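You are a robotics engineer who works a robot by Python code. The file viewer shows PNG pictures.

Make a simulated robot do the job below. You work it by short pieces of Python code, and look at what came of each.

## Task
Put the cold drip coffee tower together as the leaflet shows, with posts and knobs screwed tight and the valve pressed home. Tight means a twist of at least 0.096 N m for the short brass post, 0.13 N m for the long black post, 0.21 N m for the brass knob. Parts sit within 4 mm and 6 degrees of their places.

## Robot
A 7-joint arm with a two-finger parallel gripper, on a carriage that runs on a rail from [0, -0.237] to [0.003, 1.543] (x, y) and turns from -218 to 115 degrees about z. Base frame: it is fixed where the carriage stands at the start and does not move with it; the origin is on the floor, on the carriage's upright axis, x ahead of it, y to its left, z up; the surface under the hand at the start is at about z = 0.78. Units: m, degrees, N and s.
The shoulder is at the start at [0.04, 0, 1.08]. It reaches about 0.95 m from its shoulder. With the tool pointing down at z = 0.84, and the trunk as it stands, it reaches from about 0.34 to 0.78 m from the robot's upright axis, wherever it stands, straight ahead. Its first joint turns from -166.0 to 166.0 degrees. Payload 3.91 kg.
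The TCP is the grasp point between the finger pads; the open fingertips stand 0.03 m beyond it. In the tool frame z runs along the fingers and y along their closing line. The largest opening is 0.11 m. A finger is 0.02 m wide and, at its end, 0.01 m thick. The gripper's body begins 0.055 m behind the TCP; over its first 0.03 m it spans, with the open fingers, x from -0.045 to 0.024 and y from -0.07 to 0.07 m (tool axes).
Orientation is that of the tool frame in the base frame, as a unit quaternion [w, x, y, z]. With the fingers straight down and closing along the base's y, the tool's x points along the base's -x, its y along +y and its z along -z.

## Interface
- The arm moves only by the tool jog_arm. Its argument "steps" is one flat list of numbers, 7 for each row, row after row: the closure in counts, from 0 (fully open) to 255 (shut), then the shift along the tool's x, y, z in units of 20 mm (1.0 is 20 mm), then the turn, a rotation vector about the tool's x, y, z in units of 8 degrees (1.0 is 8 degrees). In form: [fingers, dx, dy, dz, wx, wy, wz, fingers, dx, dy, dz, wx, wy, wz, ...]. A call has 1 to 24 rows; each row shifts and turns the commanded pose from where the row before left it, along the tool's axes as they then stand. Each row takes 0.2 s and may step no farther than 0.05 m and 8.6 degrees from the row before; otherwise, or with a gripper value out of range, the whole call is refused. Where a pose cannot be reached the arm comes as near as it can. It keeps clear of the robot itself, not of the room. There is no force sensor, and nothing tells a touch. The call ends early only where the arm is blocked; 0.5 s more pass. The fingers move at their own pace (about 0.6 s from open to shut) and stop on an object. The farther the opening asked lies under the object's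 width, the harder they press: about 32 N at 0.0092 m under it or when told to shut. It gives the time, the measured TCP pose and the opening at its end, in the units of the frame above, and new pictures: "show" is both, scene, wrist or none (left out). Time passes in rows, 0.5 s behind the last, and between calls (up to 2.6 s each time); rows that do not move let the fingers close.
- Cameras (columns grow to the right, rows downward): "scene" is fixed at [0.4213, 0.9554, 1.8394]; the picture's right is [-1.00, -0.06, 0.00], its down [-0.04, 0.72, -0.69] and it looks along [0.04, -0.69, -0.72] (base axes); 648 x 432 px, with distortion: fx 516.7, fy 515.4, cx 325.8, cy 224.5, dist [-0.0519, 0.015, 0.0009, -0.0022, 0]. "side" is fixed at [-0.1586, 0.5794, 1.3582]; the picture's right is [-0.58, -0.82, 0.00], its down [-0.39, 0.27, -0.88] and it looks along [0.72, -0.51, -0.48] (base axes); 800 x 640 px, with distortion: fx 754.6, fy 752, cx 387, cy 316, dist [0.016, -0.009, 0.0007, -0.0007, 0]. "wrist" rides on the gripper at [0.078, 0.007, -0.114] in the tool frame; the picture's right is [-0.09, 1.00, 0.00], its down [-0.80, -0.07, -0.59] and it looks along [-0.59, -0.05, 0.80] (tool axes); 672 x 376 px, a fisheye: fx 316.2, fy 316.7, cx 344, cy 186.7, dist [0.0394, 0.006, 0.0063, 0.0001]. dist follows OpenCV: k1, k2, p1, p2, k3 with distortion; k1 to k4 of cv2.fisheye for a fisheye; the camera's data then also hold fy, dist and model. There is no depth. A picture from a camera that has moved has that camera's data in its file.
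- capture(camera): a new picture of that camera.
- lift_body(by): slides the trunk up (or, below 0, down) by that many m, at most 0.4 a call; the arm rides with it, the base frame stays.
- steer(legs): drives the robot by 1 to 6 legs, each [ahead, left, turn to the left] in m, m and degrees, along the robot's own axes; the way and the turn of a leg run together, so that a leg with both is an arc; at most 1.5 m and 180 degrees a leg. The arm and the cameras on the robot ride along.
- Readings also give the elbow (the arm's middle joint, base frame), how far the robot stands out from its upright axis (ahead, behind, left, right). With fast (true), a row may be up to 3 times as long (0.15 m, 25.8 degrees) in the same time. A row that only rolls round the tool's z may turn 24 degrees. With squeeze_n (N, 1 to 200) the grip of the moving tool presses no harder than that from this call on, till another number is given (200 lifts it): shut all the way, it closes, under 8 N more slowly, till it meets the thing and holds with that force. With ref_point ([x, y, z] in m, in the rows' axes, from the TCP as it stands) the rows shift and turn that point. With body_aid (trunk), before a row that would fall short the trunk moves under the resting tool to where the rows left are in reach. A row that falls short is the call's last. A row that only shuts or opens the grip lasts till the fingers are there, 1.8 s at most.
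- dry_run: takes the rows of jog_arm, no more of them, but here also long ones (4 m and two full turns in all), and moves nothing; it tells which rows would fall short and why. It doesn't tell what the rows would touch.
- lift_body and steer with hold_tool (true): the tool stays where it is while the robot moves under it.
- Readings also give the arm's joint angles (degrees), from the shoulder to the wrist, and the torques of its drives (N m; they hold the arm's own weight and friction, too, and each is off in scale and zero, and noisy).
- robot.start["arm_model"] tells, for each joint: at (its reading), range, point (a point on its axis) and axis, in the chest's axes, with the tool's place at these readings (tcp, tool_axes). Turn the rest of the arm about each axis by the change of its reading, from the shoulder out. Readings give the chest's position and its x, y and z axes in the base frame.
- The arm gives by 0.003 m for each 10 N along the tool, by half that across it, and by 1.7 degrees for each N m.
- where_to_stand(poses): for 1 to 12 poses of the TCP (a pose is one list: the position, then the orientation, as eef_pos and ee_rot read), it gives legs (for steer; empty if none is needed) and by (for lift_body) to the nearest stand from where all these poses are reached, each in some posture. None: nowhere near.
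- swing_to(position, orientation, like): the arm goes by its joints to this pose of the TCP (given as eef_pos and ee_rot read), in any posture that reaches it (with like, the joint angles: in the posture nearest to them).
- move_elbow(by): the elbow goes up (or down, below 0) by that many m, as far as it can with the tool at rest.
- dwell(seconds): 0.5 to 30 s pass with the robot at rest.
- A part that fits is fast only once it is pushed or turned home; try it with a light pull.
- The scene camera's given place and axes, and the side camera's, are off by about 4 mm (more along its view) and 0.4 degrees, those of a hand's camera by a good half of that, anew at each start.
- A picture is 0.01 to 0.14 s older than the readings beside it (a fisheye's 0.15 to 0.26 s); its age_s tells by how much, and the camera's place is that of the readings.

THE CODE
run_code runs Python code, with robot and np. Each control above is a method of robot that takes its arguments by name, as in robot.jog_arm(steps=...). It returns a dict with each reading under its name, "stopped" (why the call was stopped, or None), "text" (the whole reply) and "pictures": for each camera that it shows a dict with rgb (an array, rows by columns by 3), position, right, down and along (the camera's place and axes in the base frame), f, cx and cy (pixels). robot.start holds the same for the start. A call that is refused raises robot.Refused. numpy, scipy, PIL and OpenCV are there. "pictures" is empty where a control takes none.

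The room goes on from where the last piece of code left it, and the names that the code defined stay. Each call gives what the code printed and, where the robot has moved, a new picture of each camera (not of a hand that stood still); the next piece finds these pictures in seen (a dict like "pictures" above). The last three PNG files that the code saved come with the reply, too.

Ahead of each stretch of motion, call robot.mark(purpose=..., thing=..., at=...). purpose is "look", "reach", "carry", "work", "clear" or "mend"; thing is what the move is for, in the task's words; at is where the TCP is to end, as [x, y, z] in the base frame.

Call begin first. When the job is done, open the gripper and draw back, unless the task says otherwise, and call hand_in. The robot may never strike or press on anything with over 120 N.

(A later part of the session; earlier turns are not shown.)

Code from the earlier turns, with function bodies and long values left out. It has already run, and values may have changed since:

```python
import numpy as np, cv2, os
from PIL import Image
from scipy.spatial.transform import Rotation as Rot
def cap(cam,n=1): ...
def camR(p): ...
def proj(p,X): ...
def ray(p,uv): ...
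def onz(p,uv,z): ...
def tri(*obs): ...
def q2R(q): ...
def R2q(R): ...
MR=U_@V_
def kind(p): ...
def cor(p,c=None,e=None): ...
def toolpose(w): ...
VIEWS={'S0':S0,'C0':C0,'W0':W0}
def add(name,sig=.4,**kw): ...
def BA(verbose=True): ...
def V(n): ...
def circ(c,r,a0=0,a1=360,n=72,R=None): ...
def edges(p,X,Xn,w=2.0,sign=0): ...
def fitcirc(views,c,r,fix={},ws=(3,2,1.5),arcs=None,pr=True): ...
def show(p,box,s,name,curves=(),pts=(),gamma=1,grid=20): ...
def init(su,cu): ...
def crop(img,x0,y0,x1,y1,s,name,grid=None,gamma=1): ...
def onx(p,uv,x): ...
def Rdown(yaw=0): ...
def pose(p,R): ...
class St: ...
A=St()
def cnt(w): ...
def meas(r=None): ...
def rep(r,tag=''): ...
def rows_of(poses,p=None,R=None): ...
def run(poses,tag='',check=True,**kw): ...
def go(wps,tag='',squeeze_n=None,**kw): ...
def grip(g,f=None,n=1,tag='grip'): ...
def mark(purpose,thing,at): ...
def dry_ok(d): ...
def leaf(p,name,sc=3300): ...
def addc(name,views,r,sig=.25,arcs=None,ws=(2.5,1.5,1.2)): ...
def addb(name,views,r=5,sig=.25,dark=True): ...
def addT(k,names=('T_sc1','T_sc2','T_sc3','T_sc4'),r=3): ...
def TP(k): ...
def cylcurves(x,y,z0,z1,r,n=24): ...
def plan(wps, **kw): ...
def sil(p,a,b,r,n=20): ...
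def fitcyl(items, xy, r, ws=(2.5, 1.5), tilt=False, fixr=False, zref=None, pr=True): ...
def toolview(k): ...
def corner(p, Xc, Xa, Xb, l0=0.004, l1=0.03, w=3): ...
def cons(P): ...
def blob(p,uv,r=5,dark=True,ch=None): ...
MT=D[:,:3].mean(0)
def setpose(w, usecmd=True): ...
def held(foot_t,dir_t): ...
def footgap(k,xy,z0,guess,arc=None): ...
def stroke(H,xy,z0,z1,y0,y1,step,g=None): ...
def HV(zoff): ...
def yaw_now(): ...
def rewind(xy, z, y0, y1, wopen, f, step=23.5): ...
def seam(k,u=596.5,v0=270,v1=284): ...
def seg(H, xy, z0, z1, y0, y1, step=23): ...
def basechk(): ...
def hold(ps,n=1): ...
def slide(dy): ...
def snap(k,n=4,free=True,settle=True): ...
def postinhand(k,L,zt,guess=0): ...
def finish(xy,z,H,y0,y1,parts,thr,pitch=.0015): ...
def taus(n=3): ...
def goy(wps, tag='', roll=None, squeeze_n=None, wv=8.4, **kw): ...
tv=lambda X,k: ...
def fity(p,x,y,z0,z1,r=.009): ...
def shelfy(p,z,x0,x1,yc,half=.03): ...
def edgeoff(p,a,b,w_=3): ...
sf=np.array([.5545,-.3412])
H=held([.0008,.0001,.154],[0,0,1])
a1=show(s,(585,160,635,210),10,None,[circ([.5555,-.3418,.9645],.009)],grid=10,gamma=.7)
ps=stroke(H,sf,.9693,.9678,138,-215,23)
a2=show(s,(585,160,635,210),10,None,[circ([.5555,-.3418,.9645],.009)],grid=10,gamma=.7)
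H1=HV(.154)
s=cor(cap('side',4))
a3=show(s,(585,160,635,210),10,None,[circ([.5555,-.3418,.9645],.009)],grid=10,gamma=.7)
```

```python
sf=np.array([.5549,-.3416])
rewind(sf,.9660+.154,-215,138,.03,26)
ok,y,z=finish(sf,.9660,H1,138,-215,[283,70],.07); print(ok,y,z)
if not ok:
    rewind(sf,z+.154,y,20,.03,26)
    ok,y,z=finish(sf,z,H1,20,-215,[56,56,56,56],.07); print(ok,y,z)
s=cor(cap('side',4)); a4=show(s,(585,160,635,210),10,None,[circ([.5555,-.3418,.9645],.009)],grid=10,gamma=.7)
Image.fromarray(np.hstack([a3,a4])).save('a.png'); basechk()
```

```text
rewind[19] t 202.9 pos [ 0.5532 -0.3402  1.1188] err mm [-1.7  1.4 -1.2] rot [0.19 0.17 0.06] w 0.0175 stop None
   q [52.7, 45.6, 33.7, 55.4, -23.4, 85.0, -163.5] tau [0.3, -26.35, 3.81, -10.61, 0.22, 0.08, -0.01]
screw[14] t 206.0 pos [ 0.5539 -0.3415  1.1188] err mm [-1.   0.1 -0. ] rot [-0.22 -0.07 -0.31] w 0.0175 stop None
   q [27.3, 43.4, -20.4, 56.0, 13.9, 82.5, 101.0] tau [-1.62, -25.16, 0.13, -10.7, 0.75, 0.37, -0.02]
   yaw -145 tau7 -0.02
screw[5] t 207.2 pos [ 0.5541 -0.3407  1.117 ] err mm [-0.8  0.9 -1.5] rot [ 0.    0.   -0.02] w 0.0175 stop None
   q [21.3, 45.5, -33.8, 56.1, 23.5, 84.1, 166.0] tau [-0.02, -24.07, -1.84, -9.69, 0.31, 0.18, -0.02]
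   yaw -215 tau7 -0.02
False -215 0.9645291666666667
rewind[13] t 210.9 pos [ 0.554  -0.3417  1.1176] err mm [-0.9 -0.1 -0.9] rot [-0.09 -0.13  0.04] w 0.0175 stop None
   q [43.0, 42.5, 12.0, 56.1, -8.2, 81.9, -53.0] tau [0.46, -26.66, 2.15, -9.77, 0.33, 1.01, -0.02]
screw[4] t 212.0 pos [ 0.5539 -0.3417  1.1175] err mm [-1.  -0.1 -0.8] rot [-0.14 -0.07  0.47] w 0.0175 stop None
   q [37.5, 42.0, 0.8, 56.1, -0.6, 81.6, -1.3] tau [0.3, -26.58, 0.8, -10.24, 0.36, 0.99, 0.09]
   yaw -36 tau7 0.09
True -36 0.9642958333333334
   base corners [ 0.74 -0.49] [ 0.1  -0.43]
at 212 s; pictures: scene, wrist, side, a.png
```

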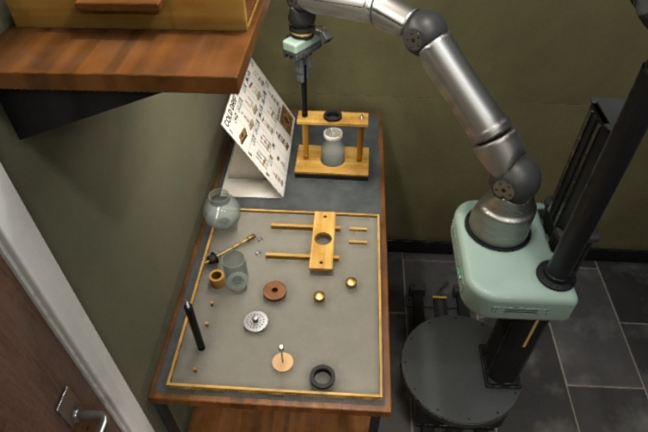

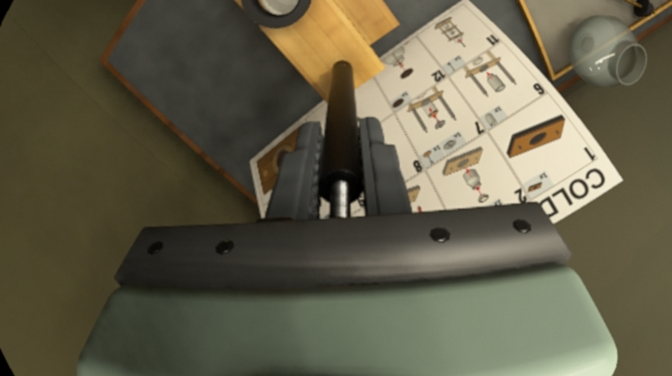

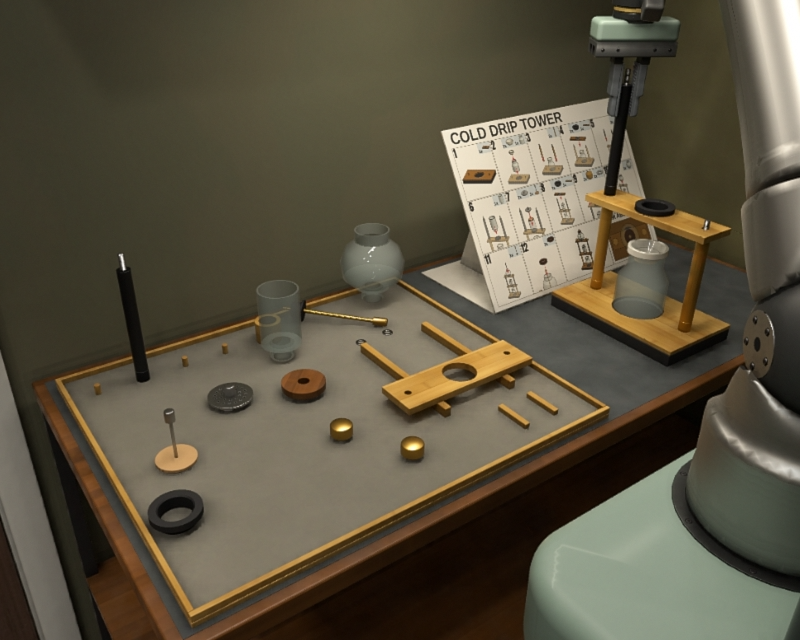

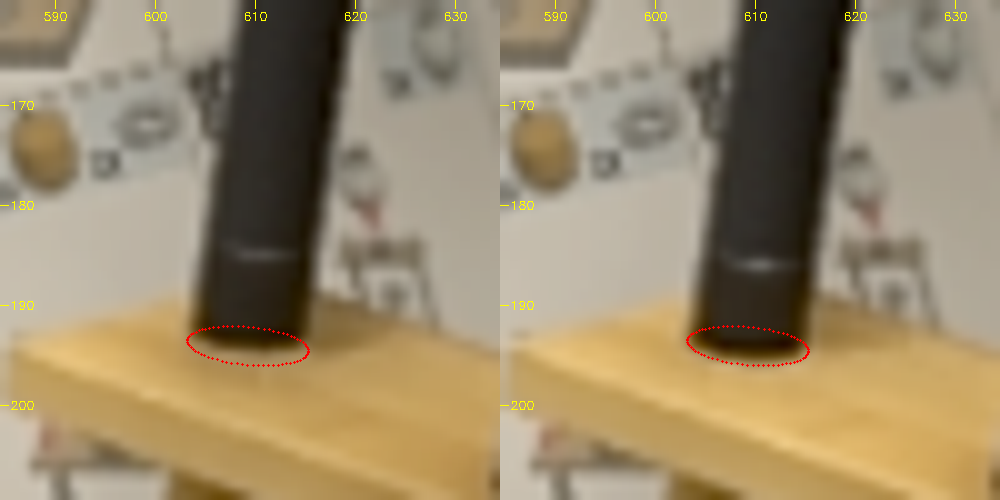

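```python
sf=np.array([.5545,-.3412])
r=run(stroke(H1,sf,z,z,y,y-35,7),'tighten',squeeze_n=30); y-=35
print(taus(1)); basechk()
```

```text
tighten[5] t 213.4 pos [ 0.5546 -0.3402  1.1178] err mm [ 0.1  1.  -0.5] rot [-0.09  0.07  0.47] w 0.0175 stop None
   q [34.0, 42.1, -6.2, 56.2, 4.2, 81.7, 31.5] tau [0.54, -26.25, -0.04, -11.67, 0.21, 0.3, 0.16]
[1.0, -26.16, 0.09, -11.62, 0.09, 0.32, 0.11] [-0.07 -0.09  0.38] 31.6
[  1.   -26.16   0.09 -11.62   0.09   0.32   0.11]
   base corners [ 0.77 -0.5 ] [ 0.1  -0.43]
at 214 s; pictures: scene, wrist, side
```

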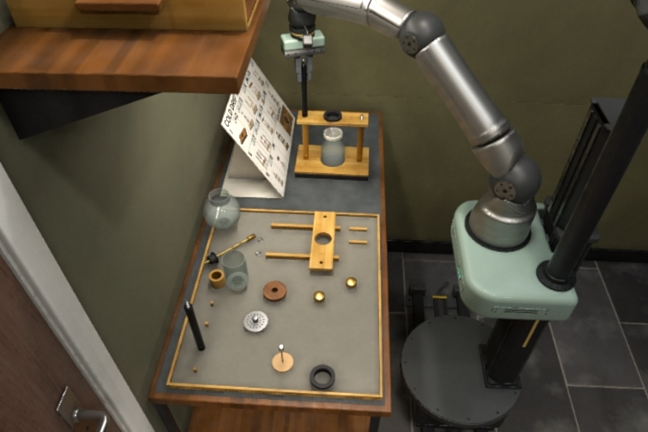

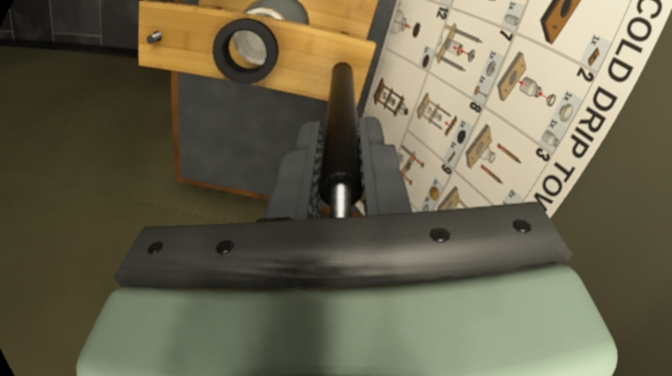

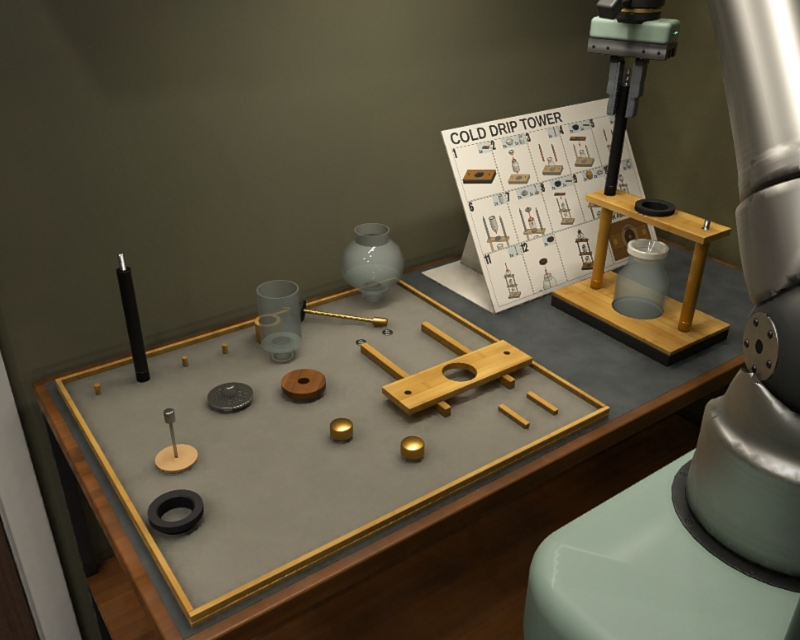

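```python
r=run(stroke(H1,sf,z,z,y,y-28,7),'tighten',squeeze_n=32); y-=28
print(taus(1)); basechk()
```

```text
tighten[4] t 215.0 pos [ 0.5553 -0.3398  1.1171] err mm [ 0.8  1.4 -1.2] rot [-0.17 -0.15  0.4 ] w 0.0175 stop None
   q [31.3, 42.4, -11.7, 56.2, 8.0, 81.9, 57.5] tau [2.3, -26.06, -1.74, -11.16, -0.31, 0.38, 0.17]
[2.49, -26.33, -1.47, -11.02, -0.33, 0.35, 0.15] [-0.09 -0.07  0.33] 57.7
[  2.49 -26.33  -1.47 -11.02  -0.33   0.35   0.15]
   base corners [ 0.74 -0.52] [ 0.14 -0.44]
at 215 s; pictures: scene, wrist, side
```

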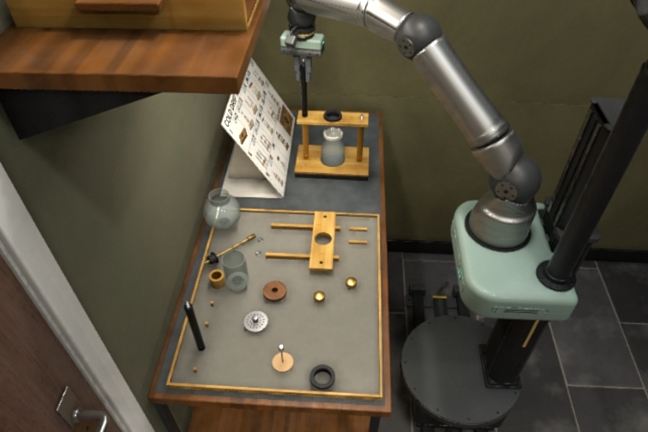

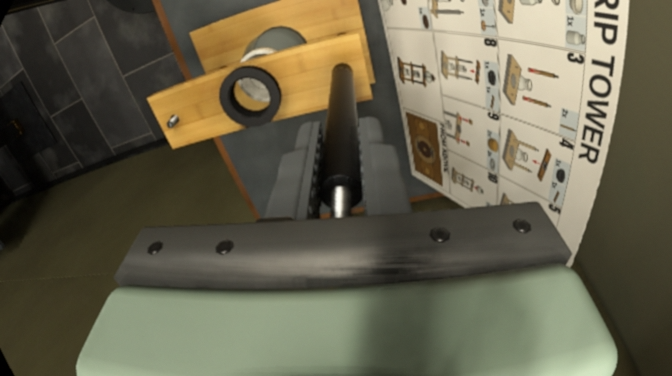

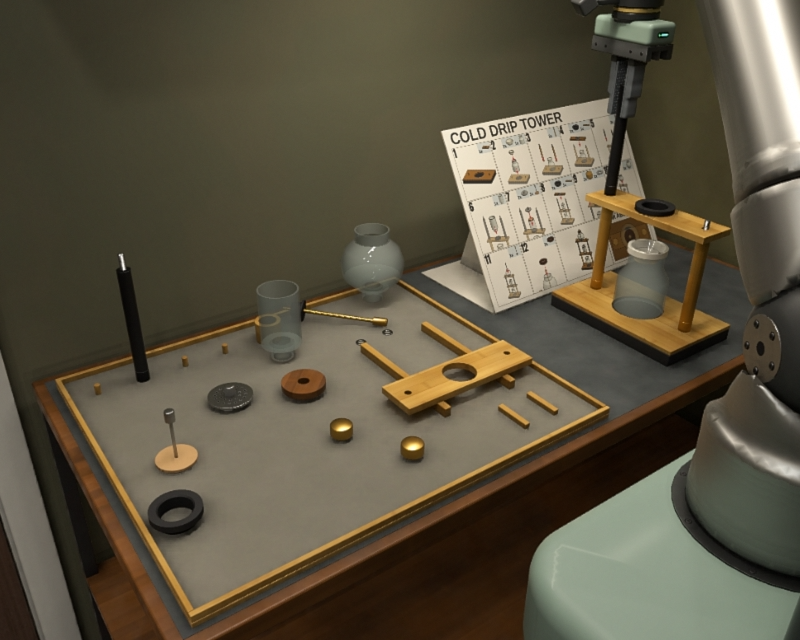

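```python
A.yaw=y
mark('clear','long black post',[sf[0],sf[1]+.05,1.12])
run([(A.p,A.R,cnt(.042))],'open')
P2=np.array([.7415,.3516])
goy([(A.p+[.005,.05,.003],),([.62,.19,.985],0)],'to tray',blend=.02,v=.048,acc=.013)
mark('reach','long black post',[P2[0],P2[1],.94])
slide(.16)
goy([([.69,P2[1],.942],),([P2[0],P2[1],.9405],)],'onto post',v=.03,blend=.03,vend=.008)
w,s,c=snap(34,4)
f,tt=postinhand(34,.154,.0115,0)
show(toolview(34),(280,40,400,225),5,'a.png',gamma=.6,grid=10,curves=[circ([0,0,.0115],.009,n=36),circ([0,0,-.154],.009,n=24)]);
```

```text
open[1] t 216.0 pos [ 0.5532 -0.3409  1.1177] err mm [-1.3  0.3 -0.6] rot [-0.09 -0.07  0.08] w 0.0422 stop None
   q [31.3, 42.3, -11.8, 56.5, 8.0, 81.8, 57.7] tau [1.04, -26.91, 0.03, -11.54, 0.25, 0.02, -0.06]
to tray[17] t 220.0 pos [0.6183 0.1912 0.9837] err mm [-1.7  1.2 -1.3] rot [-0.23  0.11  0.23] w 0.0422 stop None
   q [-3.8, 40.6, 15.6, 82.4, -12.0, 58.8, 22.1] tau [0.36, -24.61, 2.3, -10.24, 0.23, 0.06, 0.01]
steer t 221.6 pos [0.6192 0.3505 0.9837] err mm [-1.1  0.3 -1.3] rot [-0.23  0.11  0.11] w 0.0422 stop None
   q [-3.8, 40.6, 15.6, 82.3, -12.0, 58.9, 22.1] tau [0.49, -24.78, 2.41, -10.54, 0.21, 0.1, -0.03]
   moved 0.1602 base [0.0006, 0.2104, -0.0] [-0.0002, 0.2066, 1.0799]
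onto post[7] t 223.9 pos [0.741  0.3507 0.9391] err mm [-0.5 -0.9 -1.4] rot [-0.23  0.11  0.11] w 0.0422 stop None
   q [-6.8, 64.9, 13.6, 42.1, -13.0, 74.2, 16.3] tau [0.93, -31.47, 2.09, -11.16, 0.19, 0.06, -0.05]
settled [0.741  0.3505 0.9393] err [-0.5 -1.1 -1.2] [-0.23  0.11  0.11] w 0.0422 tau [0.56, -30.9, 2.09, -11.56, 0.21, 0.14, -0.02]
[ 0.0016  0.0012 -0.154   0.0089] n 72 med 0.07
[0.0015 0.0001 0.0115 0.0089] n 49 med 0.37
at 224 s; pictures: scene, wrist, side, a.png
```

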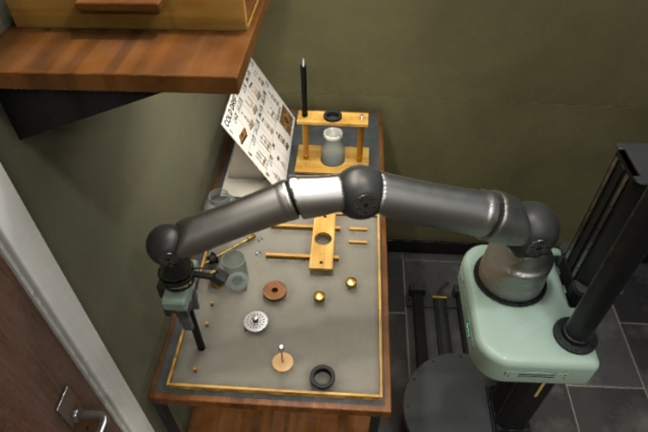

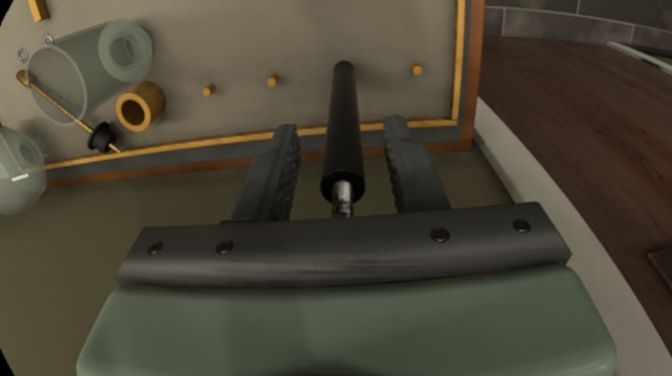

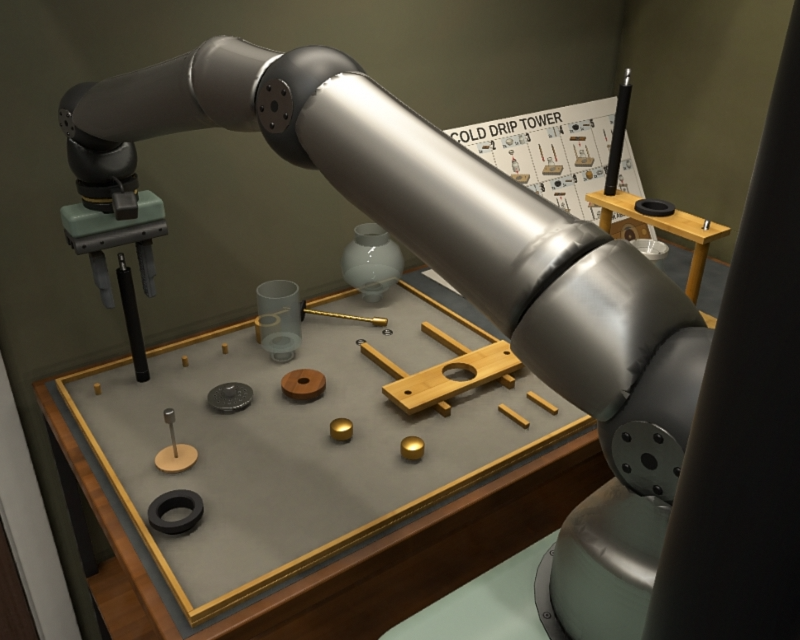

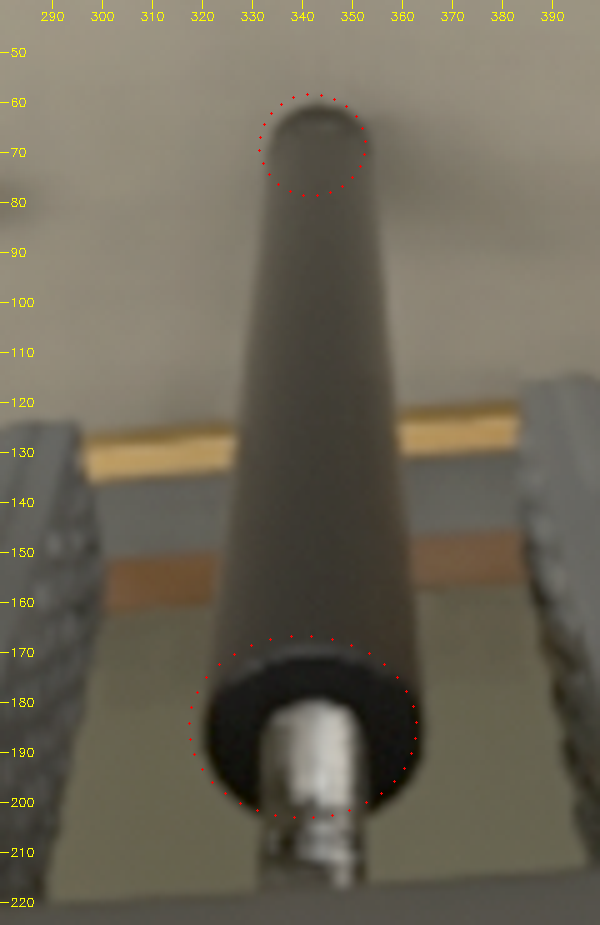

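```python
t=A.p+[.0002,.001,.0005]
run([(t,A.R,A.g),(t,A.R,255)],'grip',squeeze_n=22)
sn=np.array([.3858,-.3388])
mark('carry','long black post',[sn[0],sn[1],1.122])
p=A.p.copy()
goy([(p+[0,0,.036],),([.60,.33,1.07],20)],'lift post',blend=.014,v=.048,acc=.013)
slide(-.16)
goy([([.41,-.20,1.18],100),([sn[0],sn[1],1.18],128),([sn[0],sn[1],1.164],133)],'carry black post',blend=.014,v=.048,vend=.012)
w,s,c=snap(35,6)
f,tt=postinhand(35,.154,.0115,0)
tp,tR=TP(35); d=w['position']-tp; a=np.degrees(np.arctan2(d[1],d[0]))
x=fitcirc([w],[*sn,.9645],.004,fix={'z':.9645,'r':.0043},arcs=[(a-70,a+70)],ws=(2.5,1.5,1)); print(tp,A.p,tv(f[:3],35))
ri=fitcirc([w],[.4712,-.3403,.9725],.028,fix={'z':.9725,'r':.0279},ws=(2.5,1.5),arcs=[(-10,130)])
show(w,(315,35,370,85),16,'a.png',[circ(x[:3],.0046),circ(x[:3]+[0,0,.0115],.004),circ(tv(f[:3],35),.009)],grid=10,gamma=.8)
show(s,(680,175,740,240),13,'b.png',[circ(x[:3],.0046),circ(tv(f[:3],35),.009)],grid=10,gamma=.8);
```

```text
grip[2] t 226.1 pos [0.7417 0.3516 0.9396] err mm [ 0.  -1.  -1.4] rot [-0.11  0.11  0.11] w 0.0177 stop None
   q [-6.9, 65.1, 13.6, 41.6, -13.0, 74.5, 16.3] tau [0.74, -30.95, 2.2, -11.31, 0.19, 0.11, -0.01]
lift post[8] t 228.1 pos [0.5979 0.3306 1.0691] err mm [-2.1  0.6 -0.9] rot [-0.02  0.11 -0.19] w 0.0177 stop None
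   q [0.9, 32.2, 19.6, 83.0, -11.3, 66.9, 0.5] tau [0.45, -22.03, 2.65, -11.84, 0.24, 0.17, -0.06]
steer t 229.7 pos [0.6002 0.1721 1.0679] err mm [ 0.5  0.1 -2.1] rot [-0.02  0.11 -0.19] w 0.0177 stop None
   q [0.8, 32.3, 19.6, 82.9, -11.4, 67.0, 0.5] tau [0.75, -22.8, 2.72, -11.68, 0.27, 0.04, -0.05]
   moved -0.158 base [0.0006, 0.0464, 0.2] [0.0002, 0.0503, 1.0793]
carry black post[17] t 234.2 pos [ 0.3846 -0.338   1.1646] err mm [-1.2  0.8  0.6] rot [-0.27  0.24 -0.03] w 0.0177 stop None
   q [70.6, 21.1, 30.0, 85.8, -11.0, 75.9, -172.4] tau [0.53, -19.12, 2.62, -11.86, 0.23, -0.01, 0.01]
settled [ 0.3846 -0.3379  1.1647] err [-1.2  0.9  0.7] [-0.27  0.24 -0.03] w 0.0177 tau [0.55, -18.3, 2.55, -12.26, 0.17, 0.1, -0.02]
[ 0.0008  0.     -0.154   0.0089] n 72 med 0.06
[ 0.0003 -0.0006  0.0115  0.0089] n 67 med 0.26
[ 0.3837 -0.3363  0.9645  0.0043] n 72 med 0.21
[ 0.385  -0.3384  1.1645] [ 0.3858 -0.3388  1.164 ] [ 0.3841 -0.3384  1.0105]
[ 0.4719 -0.3402  0.9725  0.0279] n 52 med 0.14
at 235 s; pictures: scene, wrist, side, a.png, b.png
```

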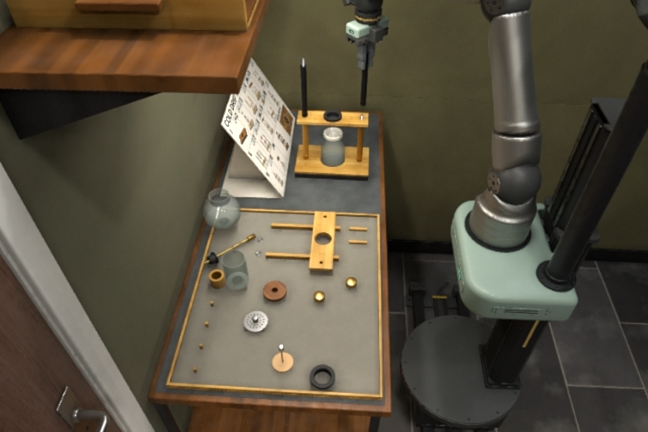

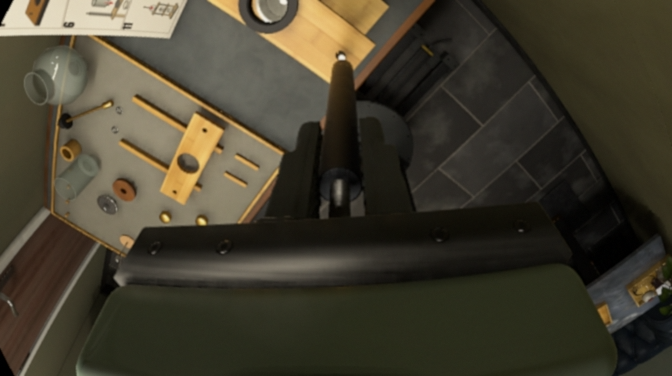

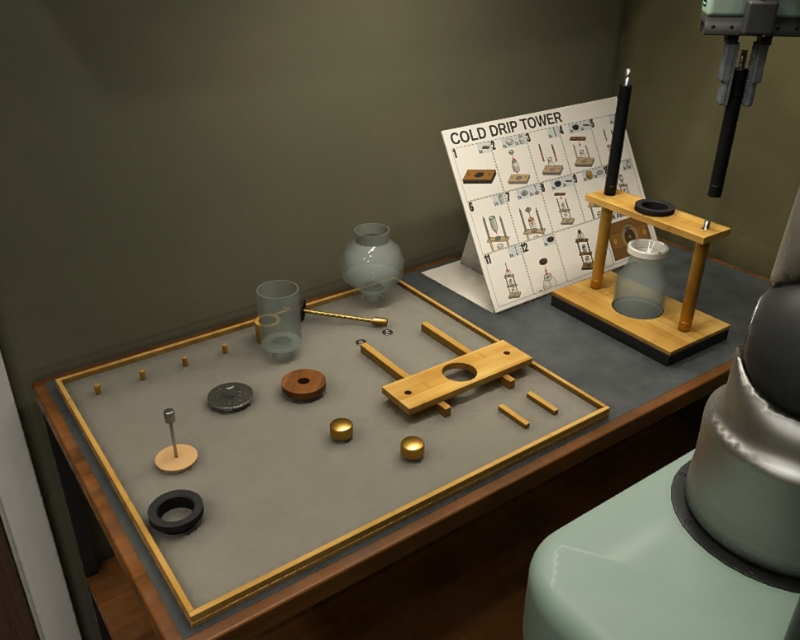

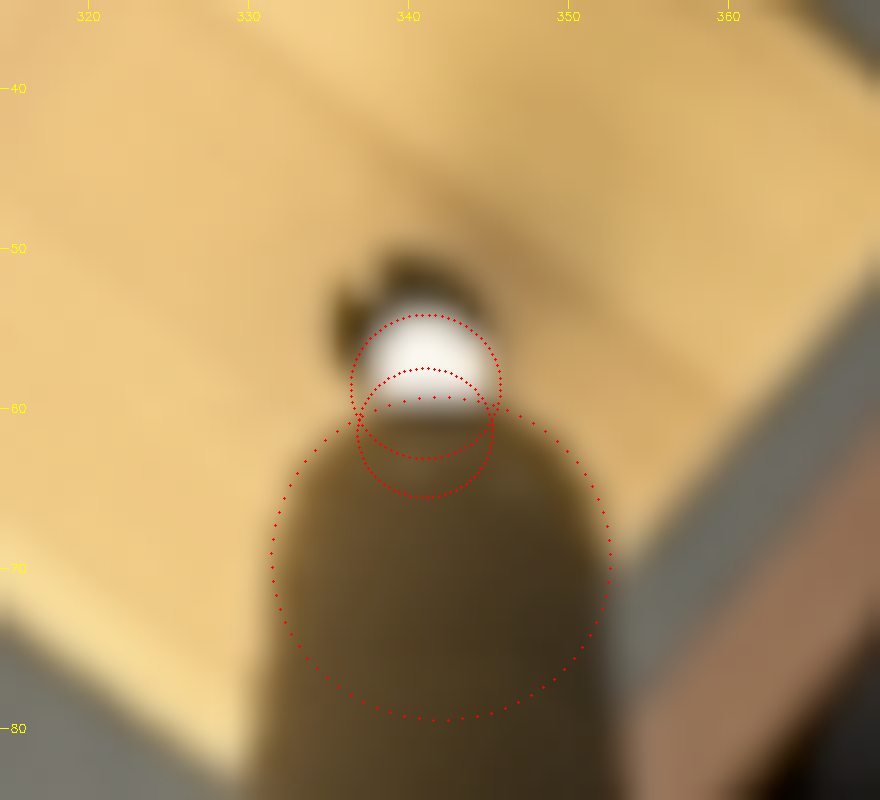

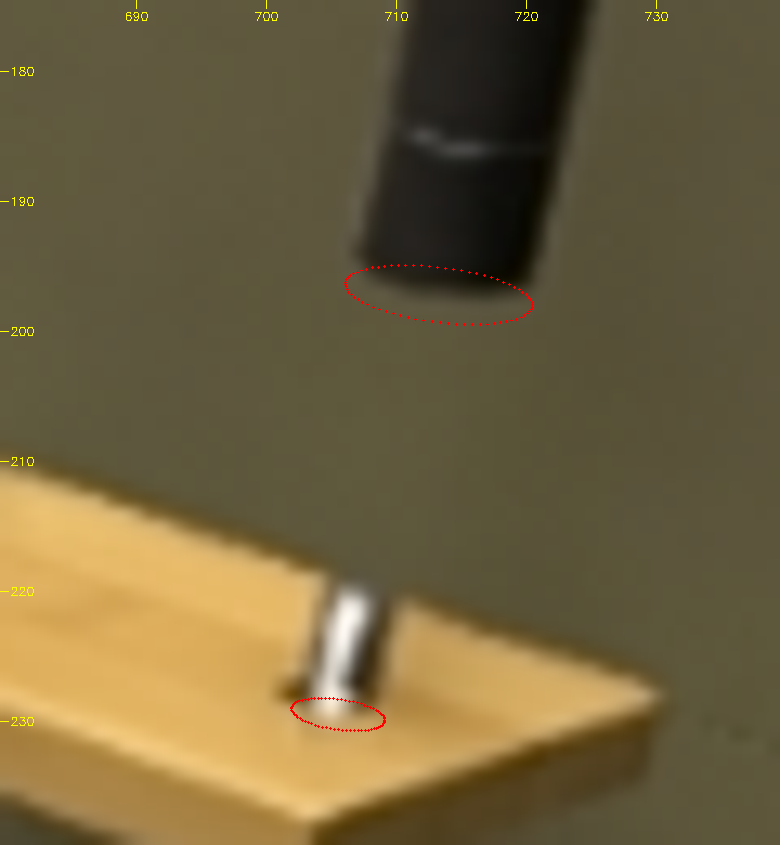

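```python
W=VIEWS['W35']; R1_=W['raw'][1].T@MR; print('cam tilt',np.degrees(Rot.from_matrix(R1_@A.R.T).as_rotvec()),W['raw'][0]-R1_@MT)
xt=fitcirc([w],[.3863,-.3393,.976],.0037,fix={'z':.976},arcs=[(a-100,a+100)],ws=(1.5,1.2))
print(onz(w,(341.3,57.4),.976))
for k in(32,28,26,23):
    W=VIEWS['W%d'%k]; R1_=W['raw'][1].T@MR; print(k,np.degrees(Rot.from_matrix(R1_@W['cmd'][1].T).as_rotvec()),np.degrees(Rot.from_matrix(q2R(W['r']['ee_rot'])@W['cmd'][1].T).as_rotvec()))
print(A.dry['text'])
```

```text
cam tilt [-0.3093  0.1872 -0.2293] [ 0.3846 -0.3386  1.1648]
[ 0.3861 -0.3397  0.976   0.0031] n 72 med 0.04
[ 0.3861 -0.3397  0.976 ]
32 [ 0.0141 -0.2283  0.023 ] [ 0.1051 -0.0457  0.076 ]
28 [0.1809 0.1079 0.1901] [ 0.1146 -0.1146  0.1146]
26 [0.0161 0.1032 0.3658] [-0.1146  0.0009  0.327 ]
23 [-0.1587  0.1845 -0.0497] [-0.0447  0.1558 -0.1537]
every row is in reach
at 235 s; pictures: none, as the robot has not moved
```

```python
sn=np.array([.3874,-.3394])
H=held([-.0006,0,.1535],[0,0,1])
go([H([*sn,.984],131),H([*sn,.9693],131)],'onto stud',v=.007,wv=6,blend=.003,vend=.003); A.yaw=131
s=cor(cap('side',4)); a1=show(s,(682,195,732,245),10,None,[circ([.3857,-.3393,.9645],.009)],grid=10,gamma=.7)
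Image.fromarray(a1).save('a.png')
```

```text
onto stud[8] t 236.6 pos [ 0.3864 -0.3384  1.1228] err mm [-1.4  1.5  0. ] rot [-0.16  0.2   0.23] w 0.0177 stop None
   q [69.9, 22.9, 29.0, 90.1, -11.9, 70.2, -169.8] tau [0.49, -18.85, 2.69, -12.07, 0.25, 0.0, -0.04]
at 237 s; pictures: scene, wrist, side, a.png
```

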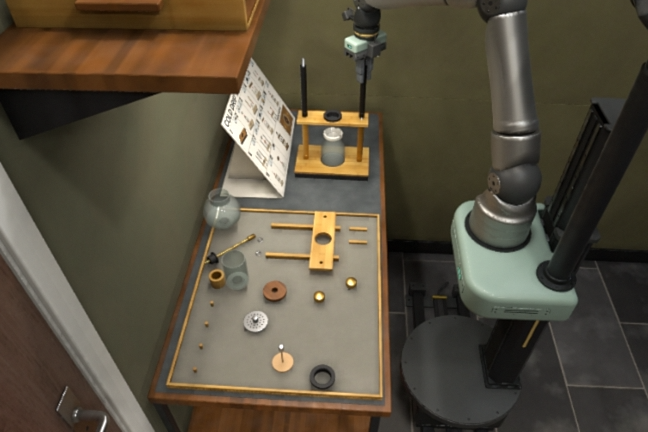

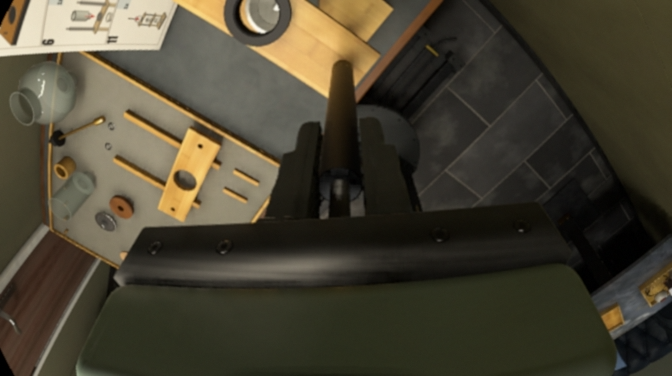

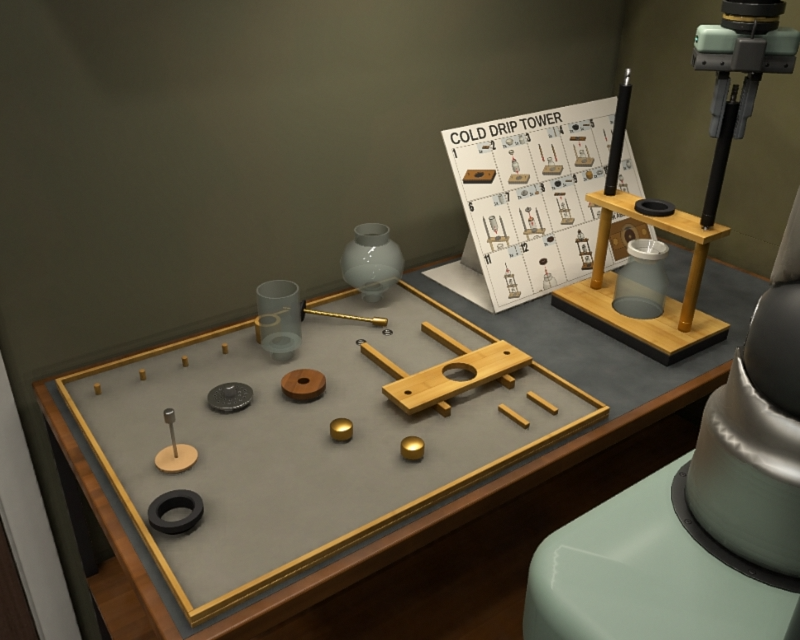

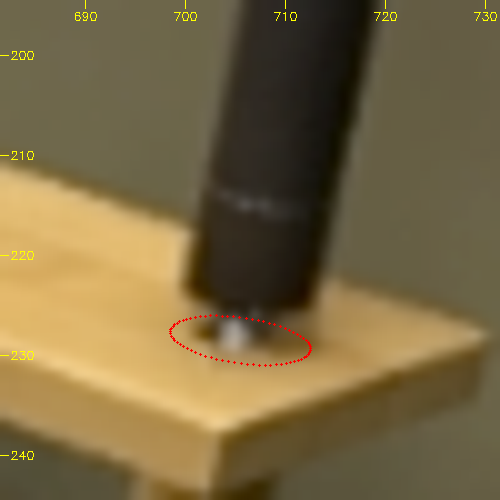

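```python
mark('work','long black post',[sn[0],sn[1],1.118])
sn=np.array([.3871,-.3396])
ps=[(*H([*sn,.9677],131),255)]+stroke(H,sn,.9677,.9662,131,-229,23)
run(ps,'screw')
s=cor(cap('side',4)); a2=show(s,(682,195,732,245),10,None,[circ([.3857,-.3393,.9645],.009)],grid=10,gamma=.7)
Image.fromarray(np.hstack([a1,a2])).save('a.png')
```

```text
screw[17] t 240.6 pos [ 0.3862 -0.3378  1.122 ] err mm [-1.3  2.3  2.3] rot [-0.07  0.41 -0.44] w 0.0177 stop None
   q [22.6, 23.9, -34.3, 90.5, 13.7, 70.1, 170.1] tau [-0.33, -17.89, -0.13, -13.17, 0.76, -0.33, -0.03]
at 241 s; pictures: scene, wrist, side, a.png
```

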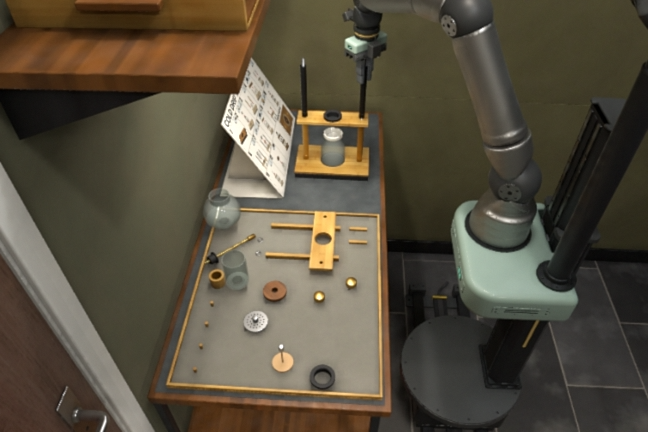

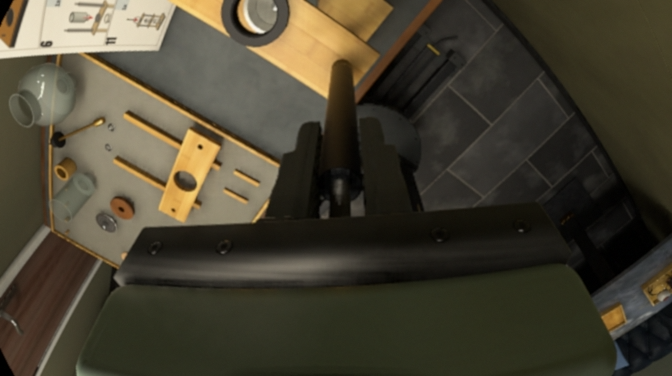

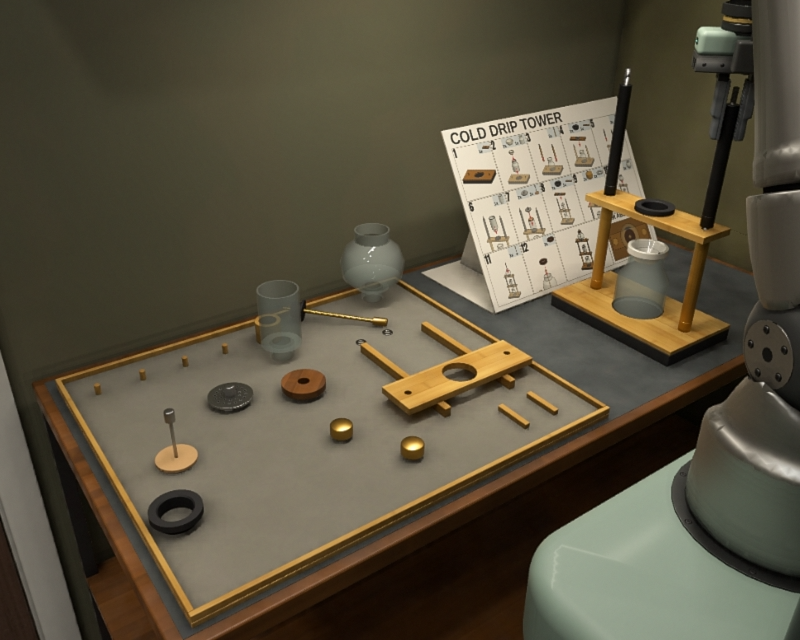

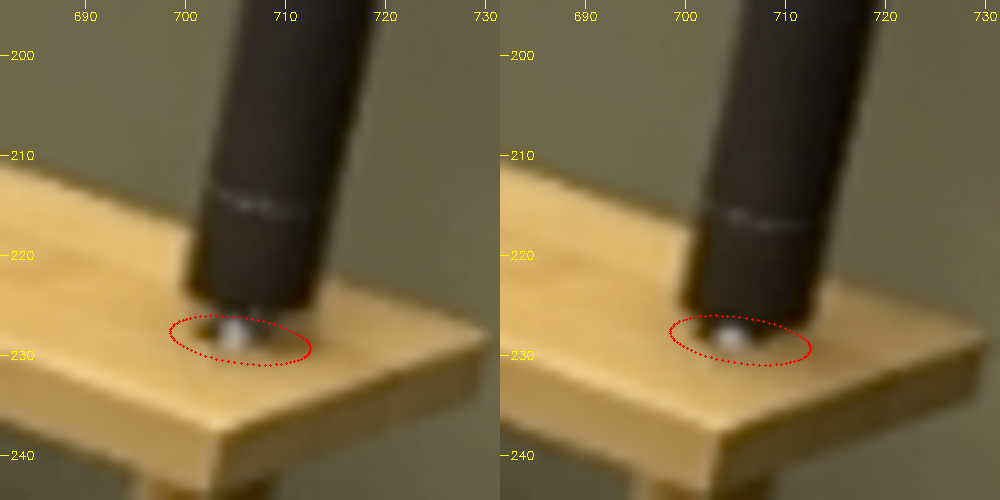

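```python
sn=np.array([.3867,-.3389])
rewind(sn,.9680+.154,-229,128,.03,14)
w,s,c=snap(36,4,False,settle=False); f,tt=postinhand(36,.154,.0115,0)
run(stroke(H1,sn,.9680,.9665,128,-226,23.7),'screw')
rewind(sn,.9665+.154,-226,128,.03,14)
run(stroke(H1,sn,.9665,.9650,128,-226,23.7),'screw')
s=cor(cap('side',4)); a3=show(s,(682,195,732,245),10,None,[circ([.3857,-.3393,.9645],.009)],grid=10,gamma=.7)
Image.fromarray(np.hstack([a2,a3])).save('a.png')
```

```text
rewind[19] t 245.8 pos [ 0.3854 -0.3383  1.1221] err mm [-1.3  0.6  0.1] rot [-0.21  0.1   0.05] w 0.0176 stop None
   q [69.7, 22.6, 28.4, 90.8, -11.5, 69.4, -167.1] tau [0.76, -18.67, 2.71, -11.18, 0.31, -0.01, -0.05]
[ 0.0001 -0.0004 -0.154   0.0089] n 72 med 0.08
[-0.0009 -0.0005  0.0115  0.0089] n 56 med 0.34
screw[15] t 249.2 pos [ 0.3843 -0.3385  1.1213] err mm [-2.4  0.4  0.8] rot [ 0.11 -0.04 -0.05] w 0.0176 stop None
   q [23.1, 23.5, -33.8, 90.7, 13.7, 69.9, 166.8] tau [0.91, -18.61, -0.96, -11.17, 0.1, 0.03, -0.07]
rewind[19] t 254.3 pos [ 0.384  -0.3375  1.1208] err mm [-2.7  1.4  0.3] rot [-0.21  0.1  -0.05] w 0.0176 stop None
   q [69.7, 22.5, 28.3, 91.0, -11.4, 69.3, -167.2] tau [0.57, -18.36, 2.67, -11.37, 0.24, 0.11, -0.03]
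screw[15] t 257.8 pos [ 0.3834 -0.3368  1.1196] err mm [-3.3  2.1  0.6] rot [ 0.04  0.11 -0.52] w 0.0176 stop None
   q [23.2, 23.6, -33.4, 90.9, 13.4, 69.8, 167.3] tau [0.09, -18.71, -0.84, -11.2, 0.24, 0.04, -0.05]
at 258 s; pictures: scene, wrist, side, a.png
```

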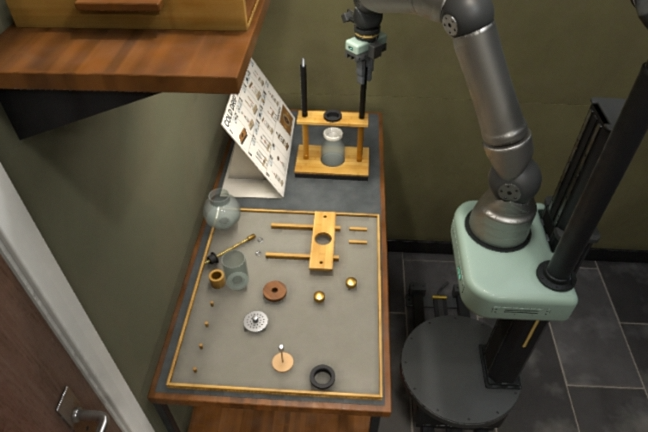

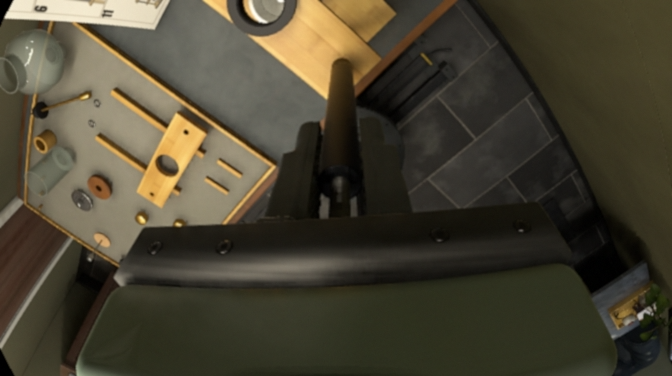

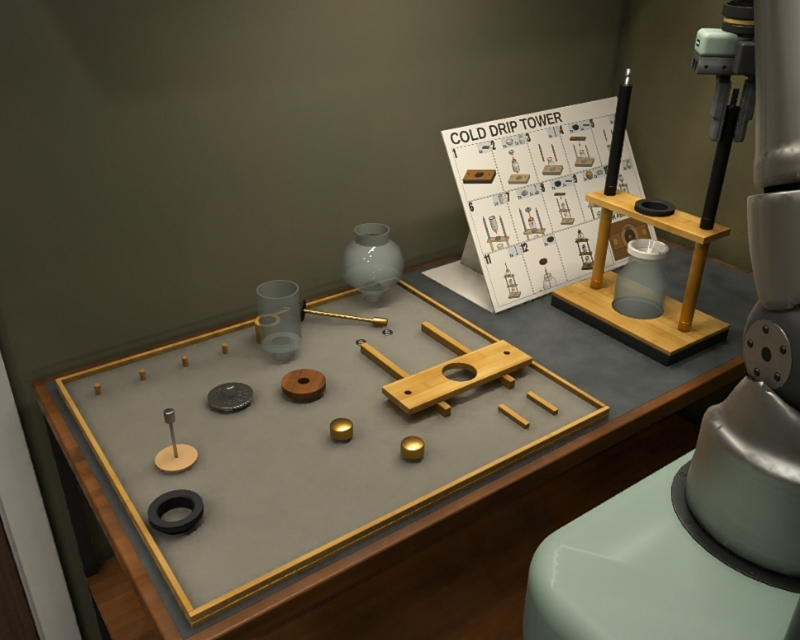

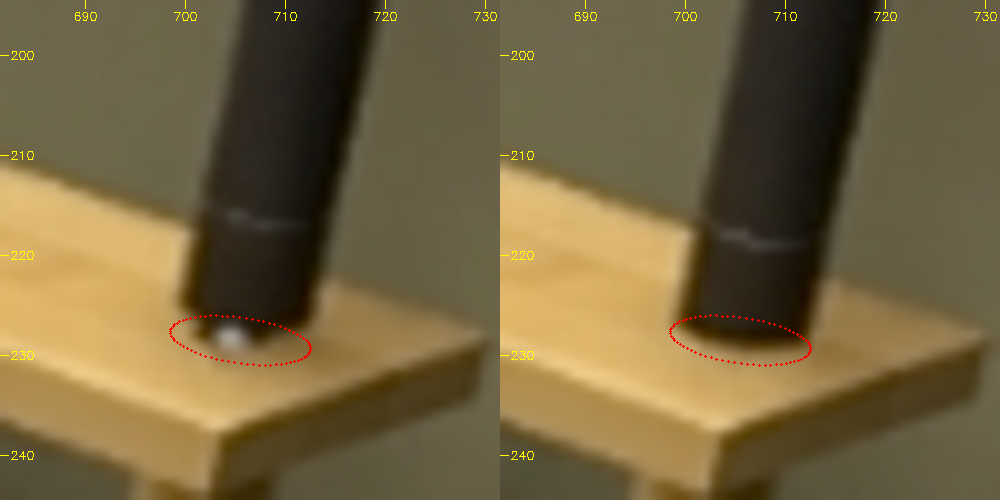

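```python
rewind(sn,.9652+.154,-226,128,.03,20)
ok,y,z=finish(sn,.9652,H1,128,-226,[354],.07); print(ok,y,z)
rewind(sn,z+.154,y,40,.03,31)
ok,y,z=finish(sn,z,H1,40,-215,[56,40,40,40,40],.07); print(ok,y,z)
if ok:
    r=run(stroke(H1,sn,z,z,y,y-49,7),'tighten',squeeze_n=32); y-=49; print(taus(1))
s=cor(cap('side',4)); a4=show(s,(682,195,732,245),10,None,[circ([.3857,-.3393,.9645],.009)],grid=10,gamma=.7)
Image.fromarray(np.hstack([a3,a4])).save('a.png'); basechk()
```

```text
rewind[19] t 262.6 pos [ 0.3834 -0.3368  1.1193] err mm [-3.3  2.1  0.1] rot [-0.21  0.1  -0.21] w 0.0176 stop None
   q [70.2, 22.8, 29.1, 91.0, -11.9, 69.3, -166.7] tau [0.17, -18.43, 2.52, -11.55, 0.06, 0.16, 0.03]
screw[17] t 266.3 pos [ 0.3842 -0.338   1.1179] err mm [-2.5  0.9  0.2] rot [ 0.    0.   -0.05] w 0.0173 stop None
   q [22.9, 23.6, -33.9, 91.1, 13.8, 69.4, 166.5] tau [-0.14, -18.24, -1.2, -11.45, 0.41, 0.02, 0.03]
   yaw -226 tau7 0.03
False -226 0.9637249999999999
rewind[15] t 270.1 pos [ 0.3857 -0.3389  1.1173] err mm [-1.   0.  -0.4] rot [-0.29  0.14  0.13] w 0.0174 stop None
   q [57.3, 21.1, 11.8, 91.1, -4.8, 68.2, -84.6] tau [0.76, -18.91, 1.3, -9.58, 0.17, 0.7, -0.05]
screw[4] t 271.2 pos [ 0.3857 -0.3391  1.1172] err mm [-1.  -0.2 -0.3] rot [-0.21  0.15  0.6 ] w 0.0174 stop None
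   q [51.5, 20.9, 4.2, 91.0, -1.9, 68.2, -31.5] tau [-0.3, -19.25, 1.32, -10.52, 0.42, 0.59, 0.14]
   yaw -16 tau7 0.14
True -16 0.9634916666666666
tighten[7] t 272.9 pos [ 0.3843 -0.3385  1.1168] err mm [-2.4  0.4 -0.7] rot [0.16 0.04 0.16] w 0.0175 stop None
   q [44.7, 20.9, -4.8, 91.1, 1.8, 68.2, 15.1] tau [0.34, -19.54, 0.29, -11.0, 0.25, 0.07, 0.17]
[0.8, -18.91, 0.49, -11.53, 0.19, 0.18, 0.07] [0.16 0.04 0.16] 15.1
[  0.8  -18.91   0.49 -11.53   0.19   0.18   0.07]
   base corners [ 0.72 -0.5 ] [ 0.13 -0.43]
at 273 s; pictures: scene, wrist, side, a.png
```

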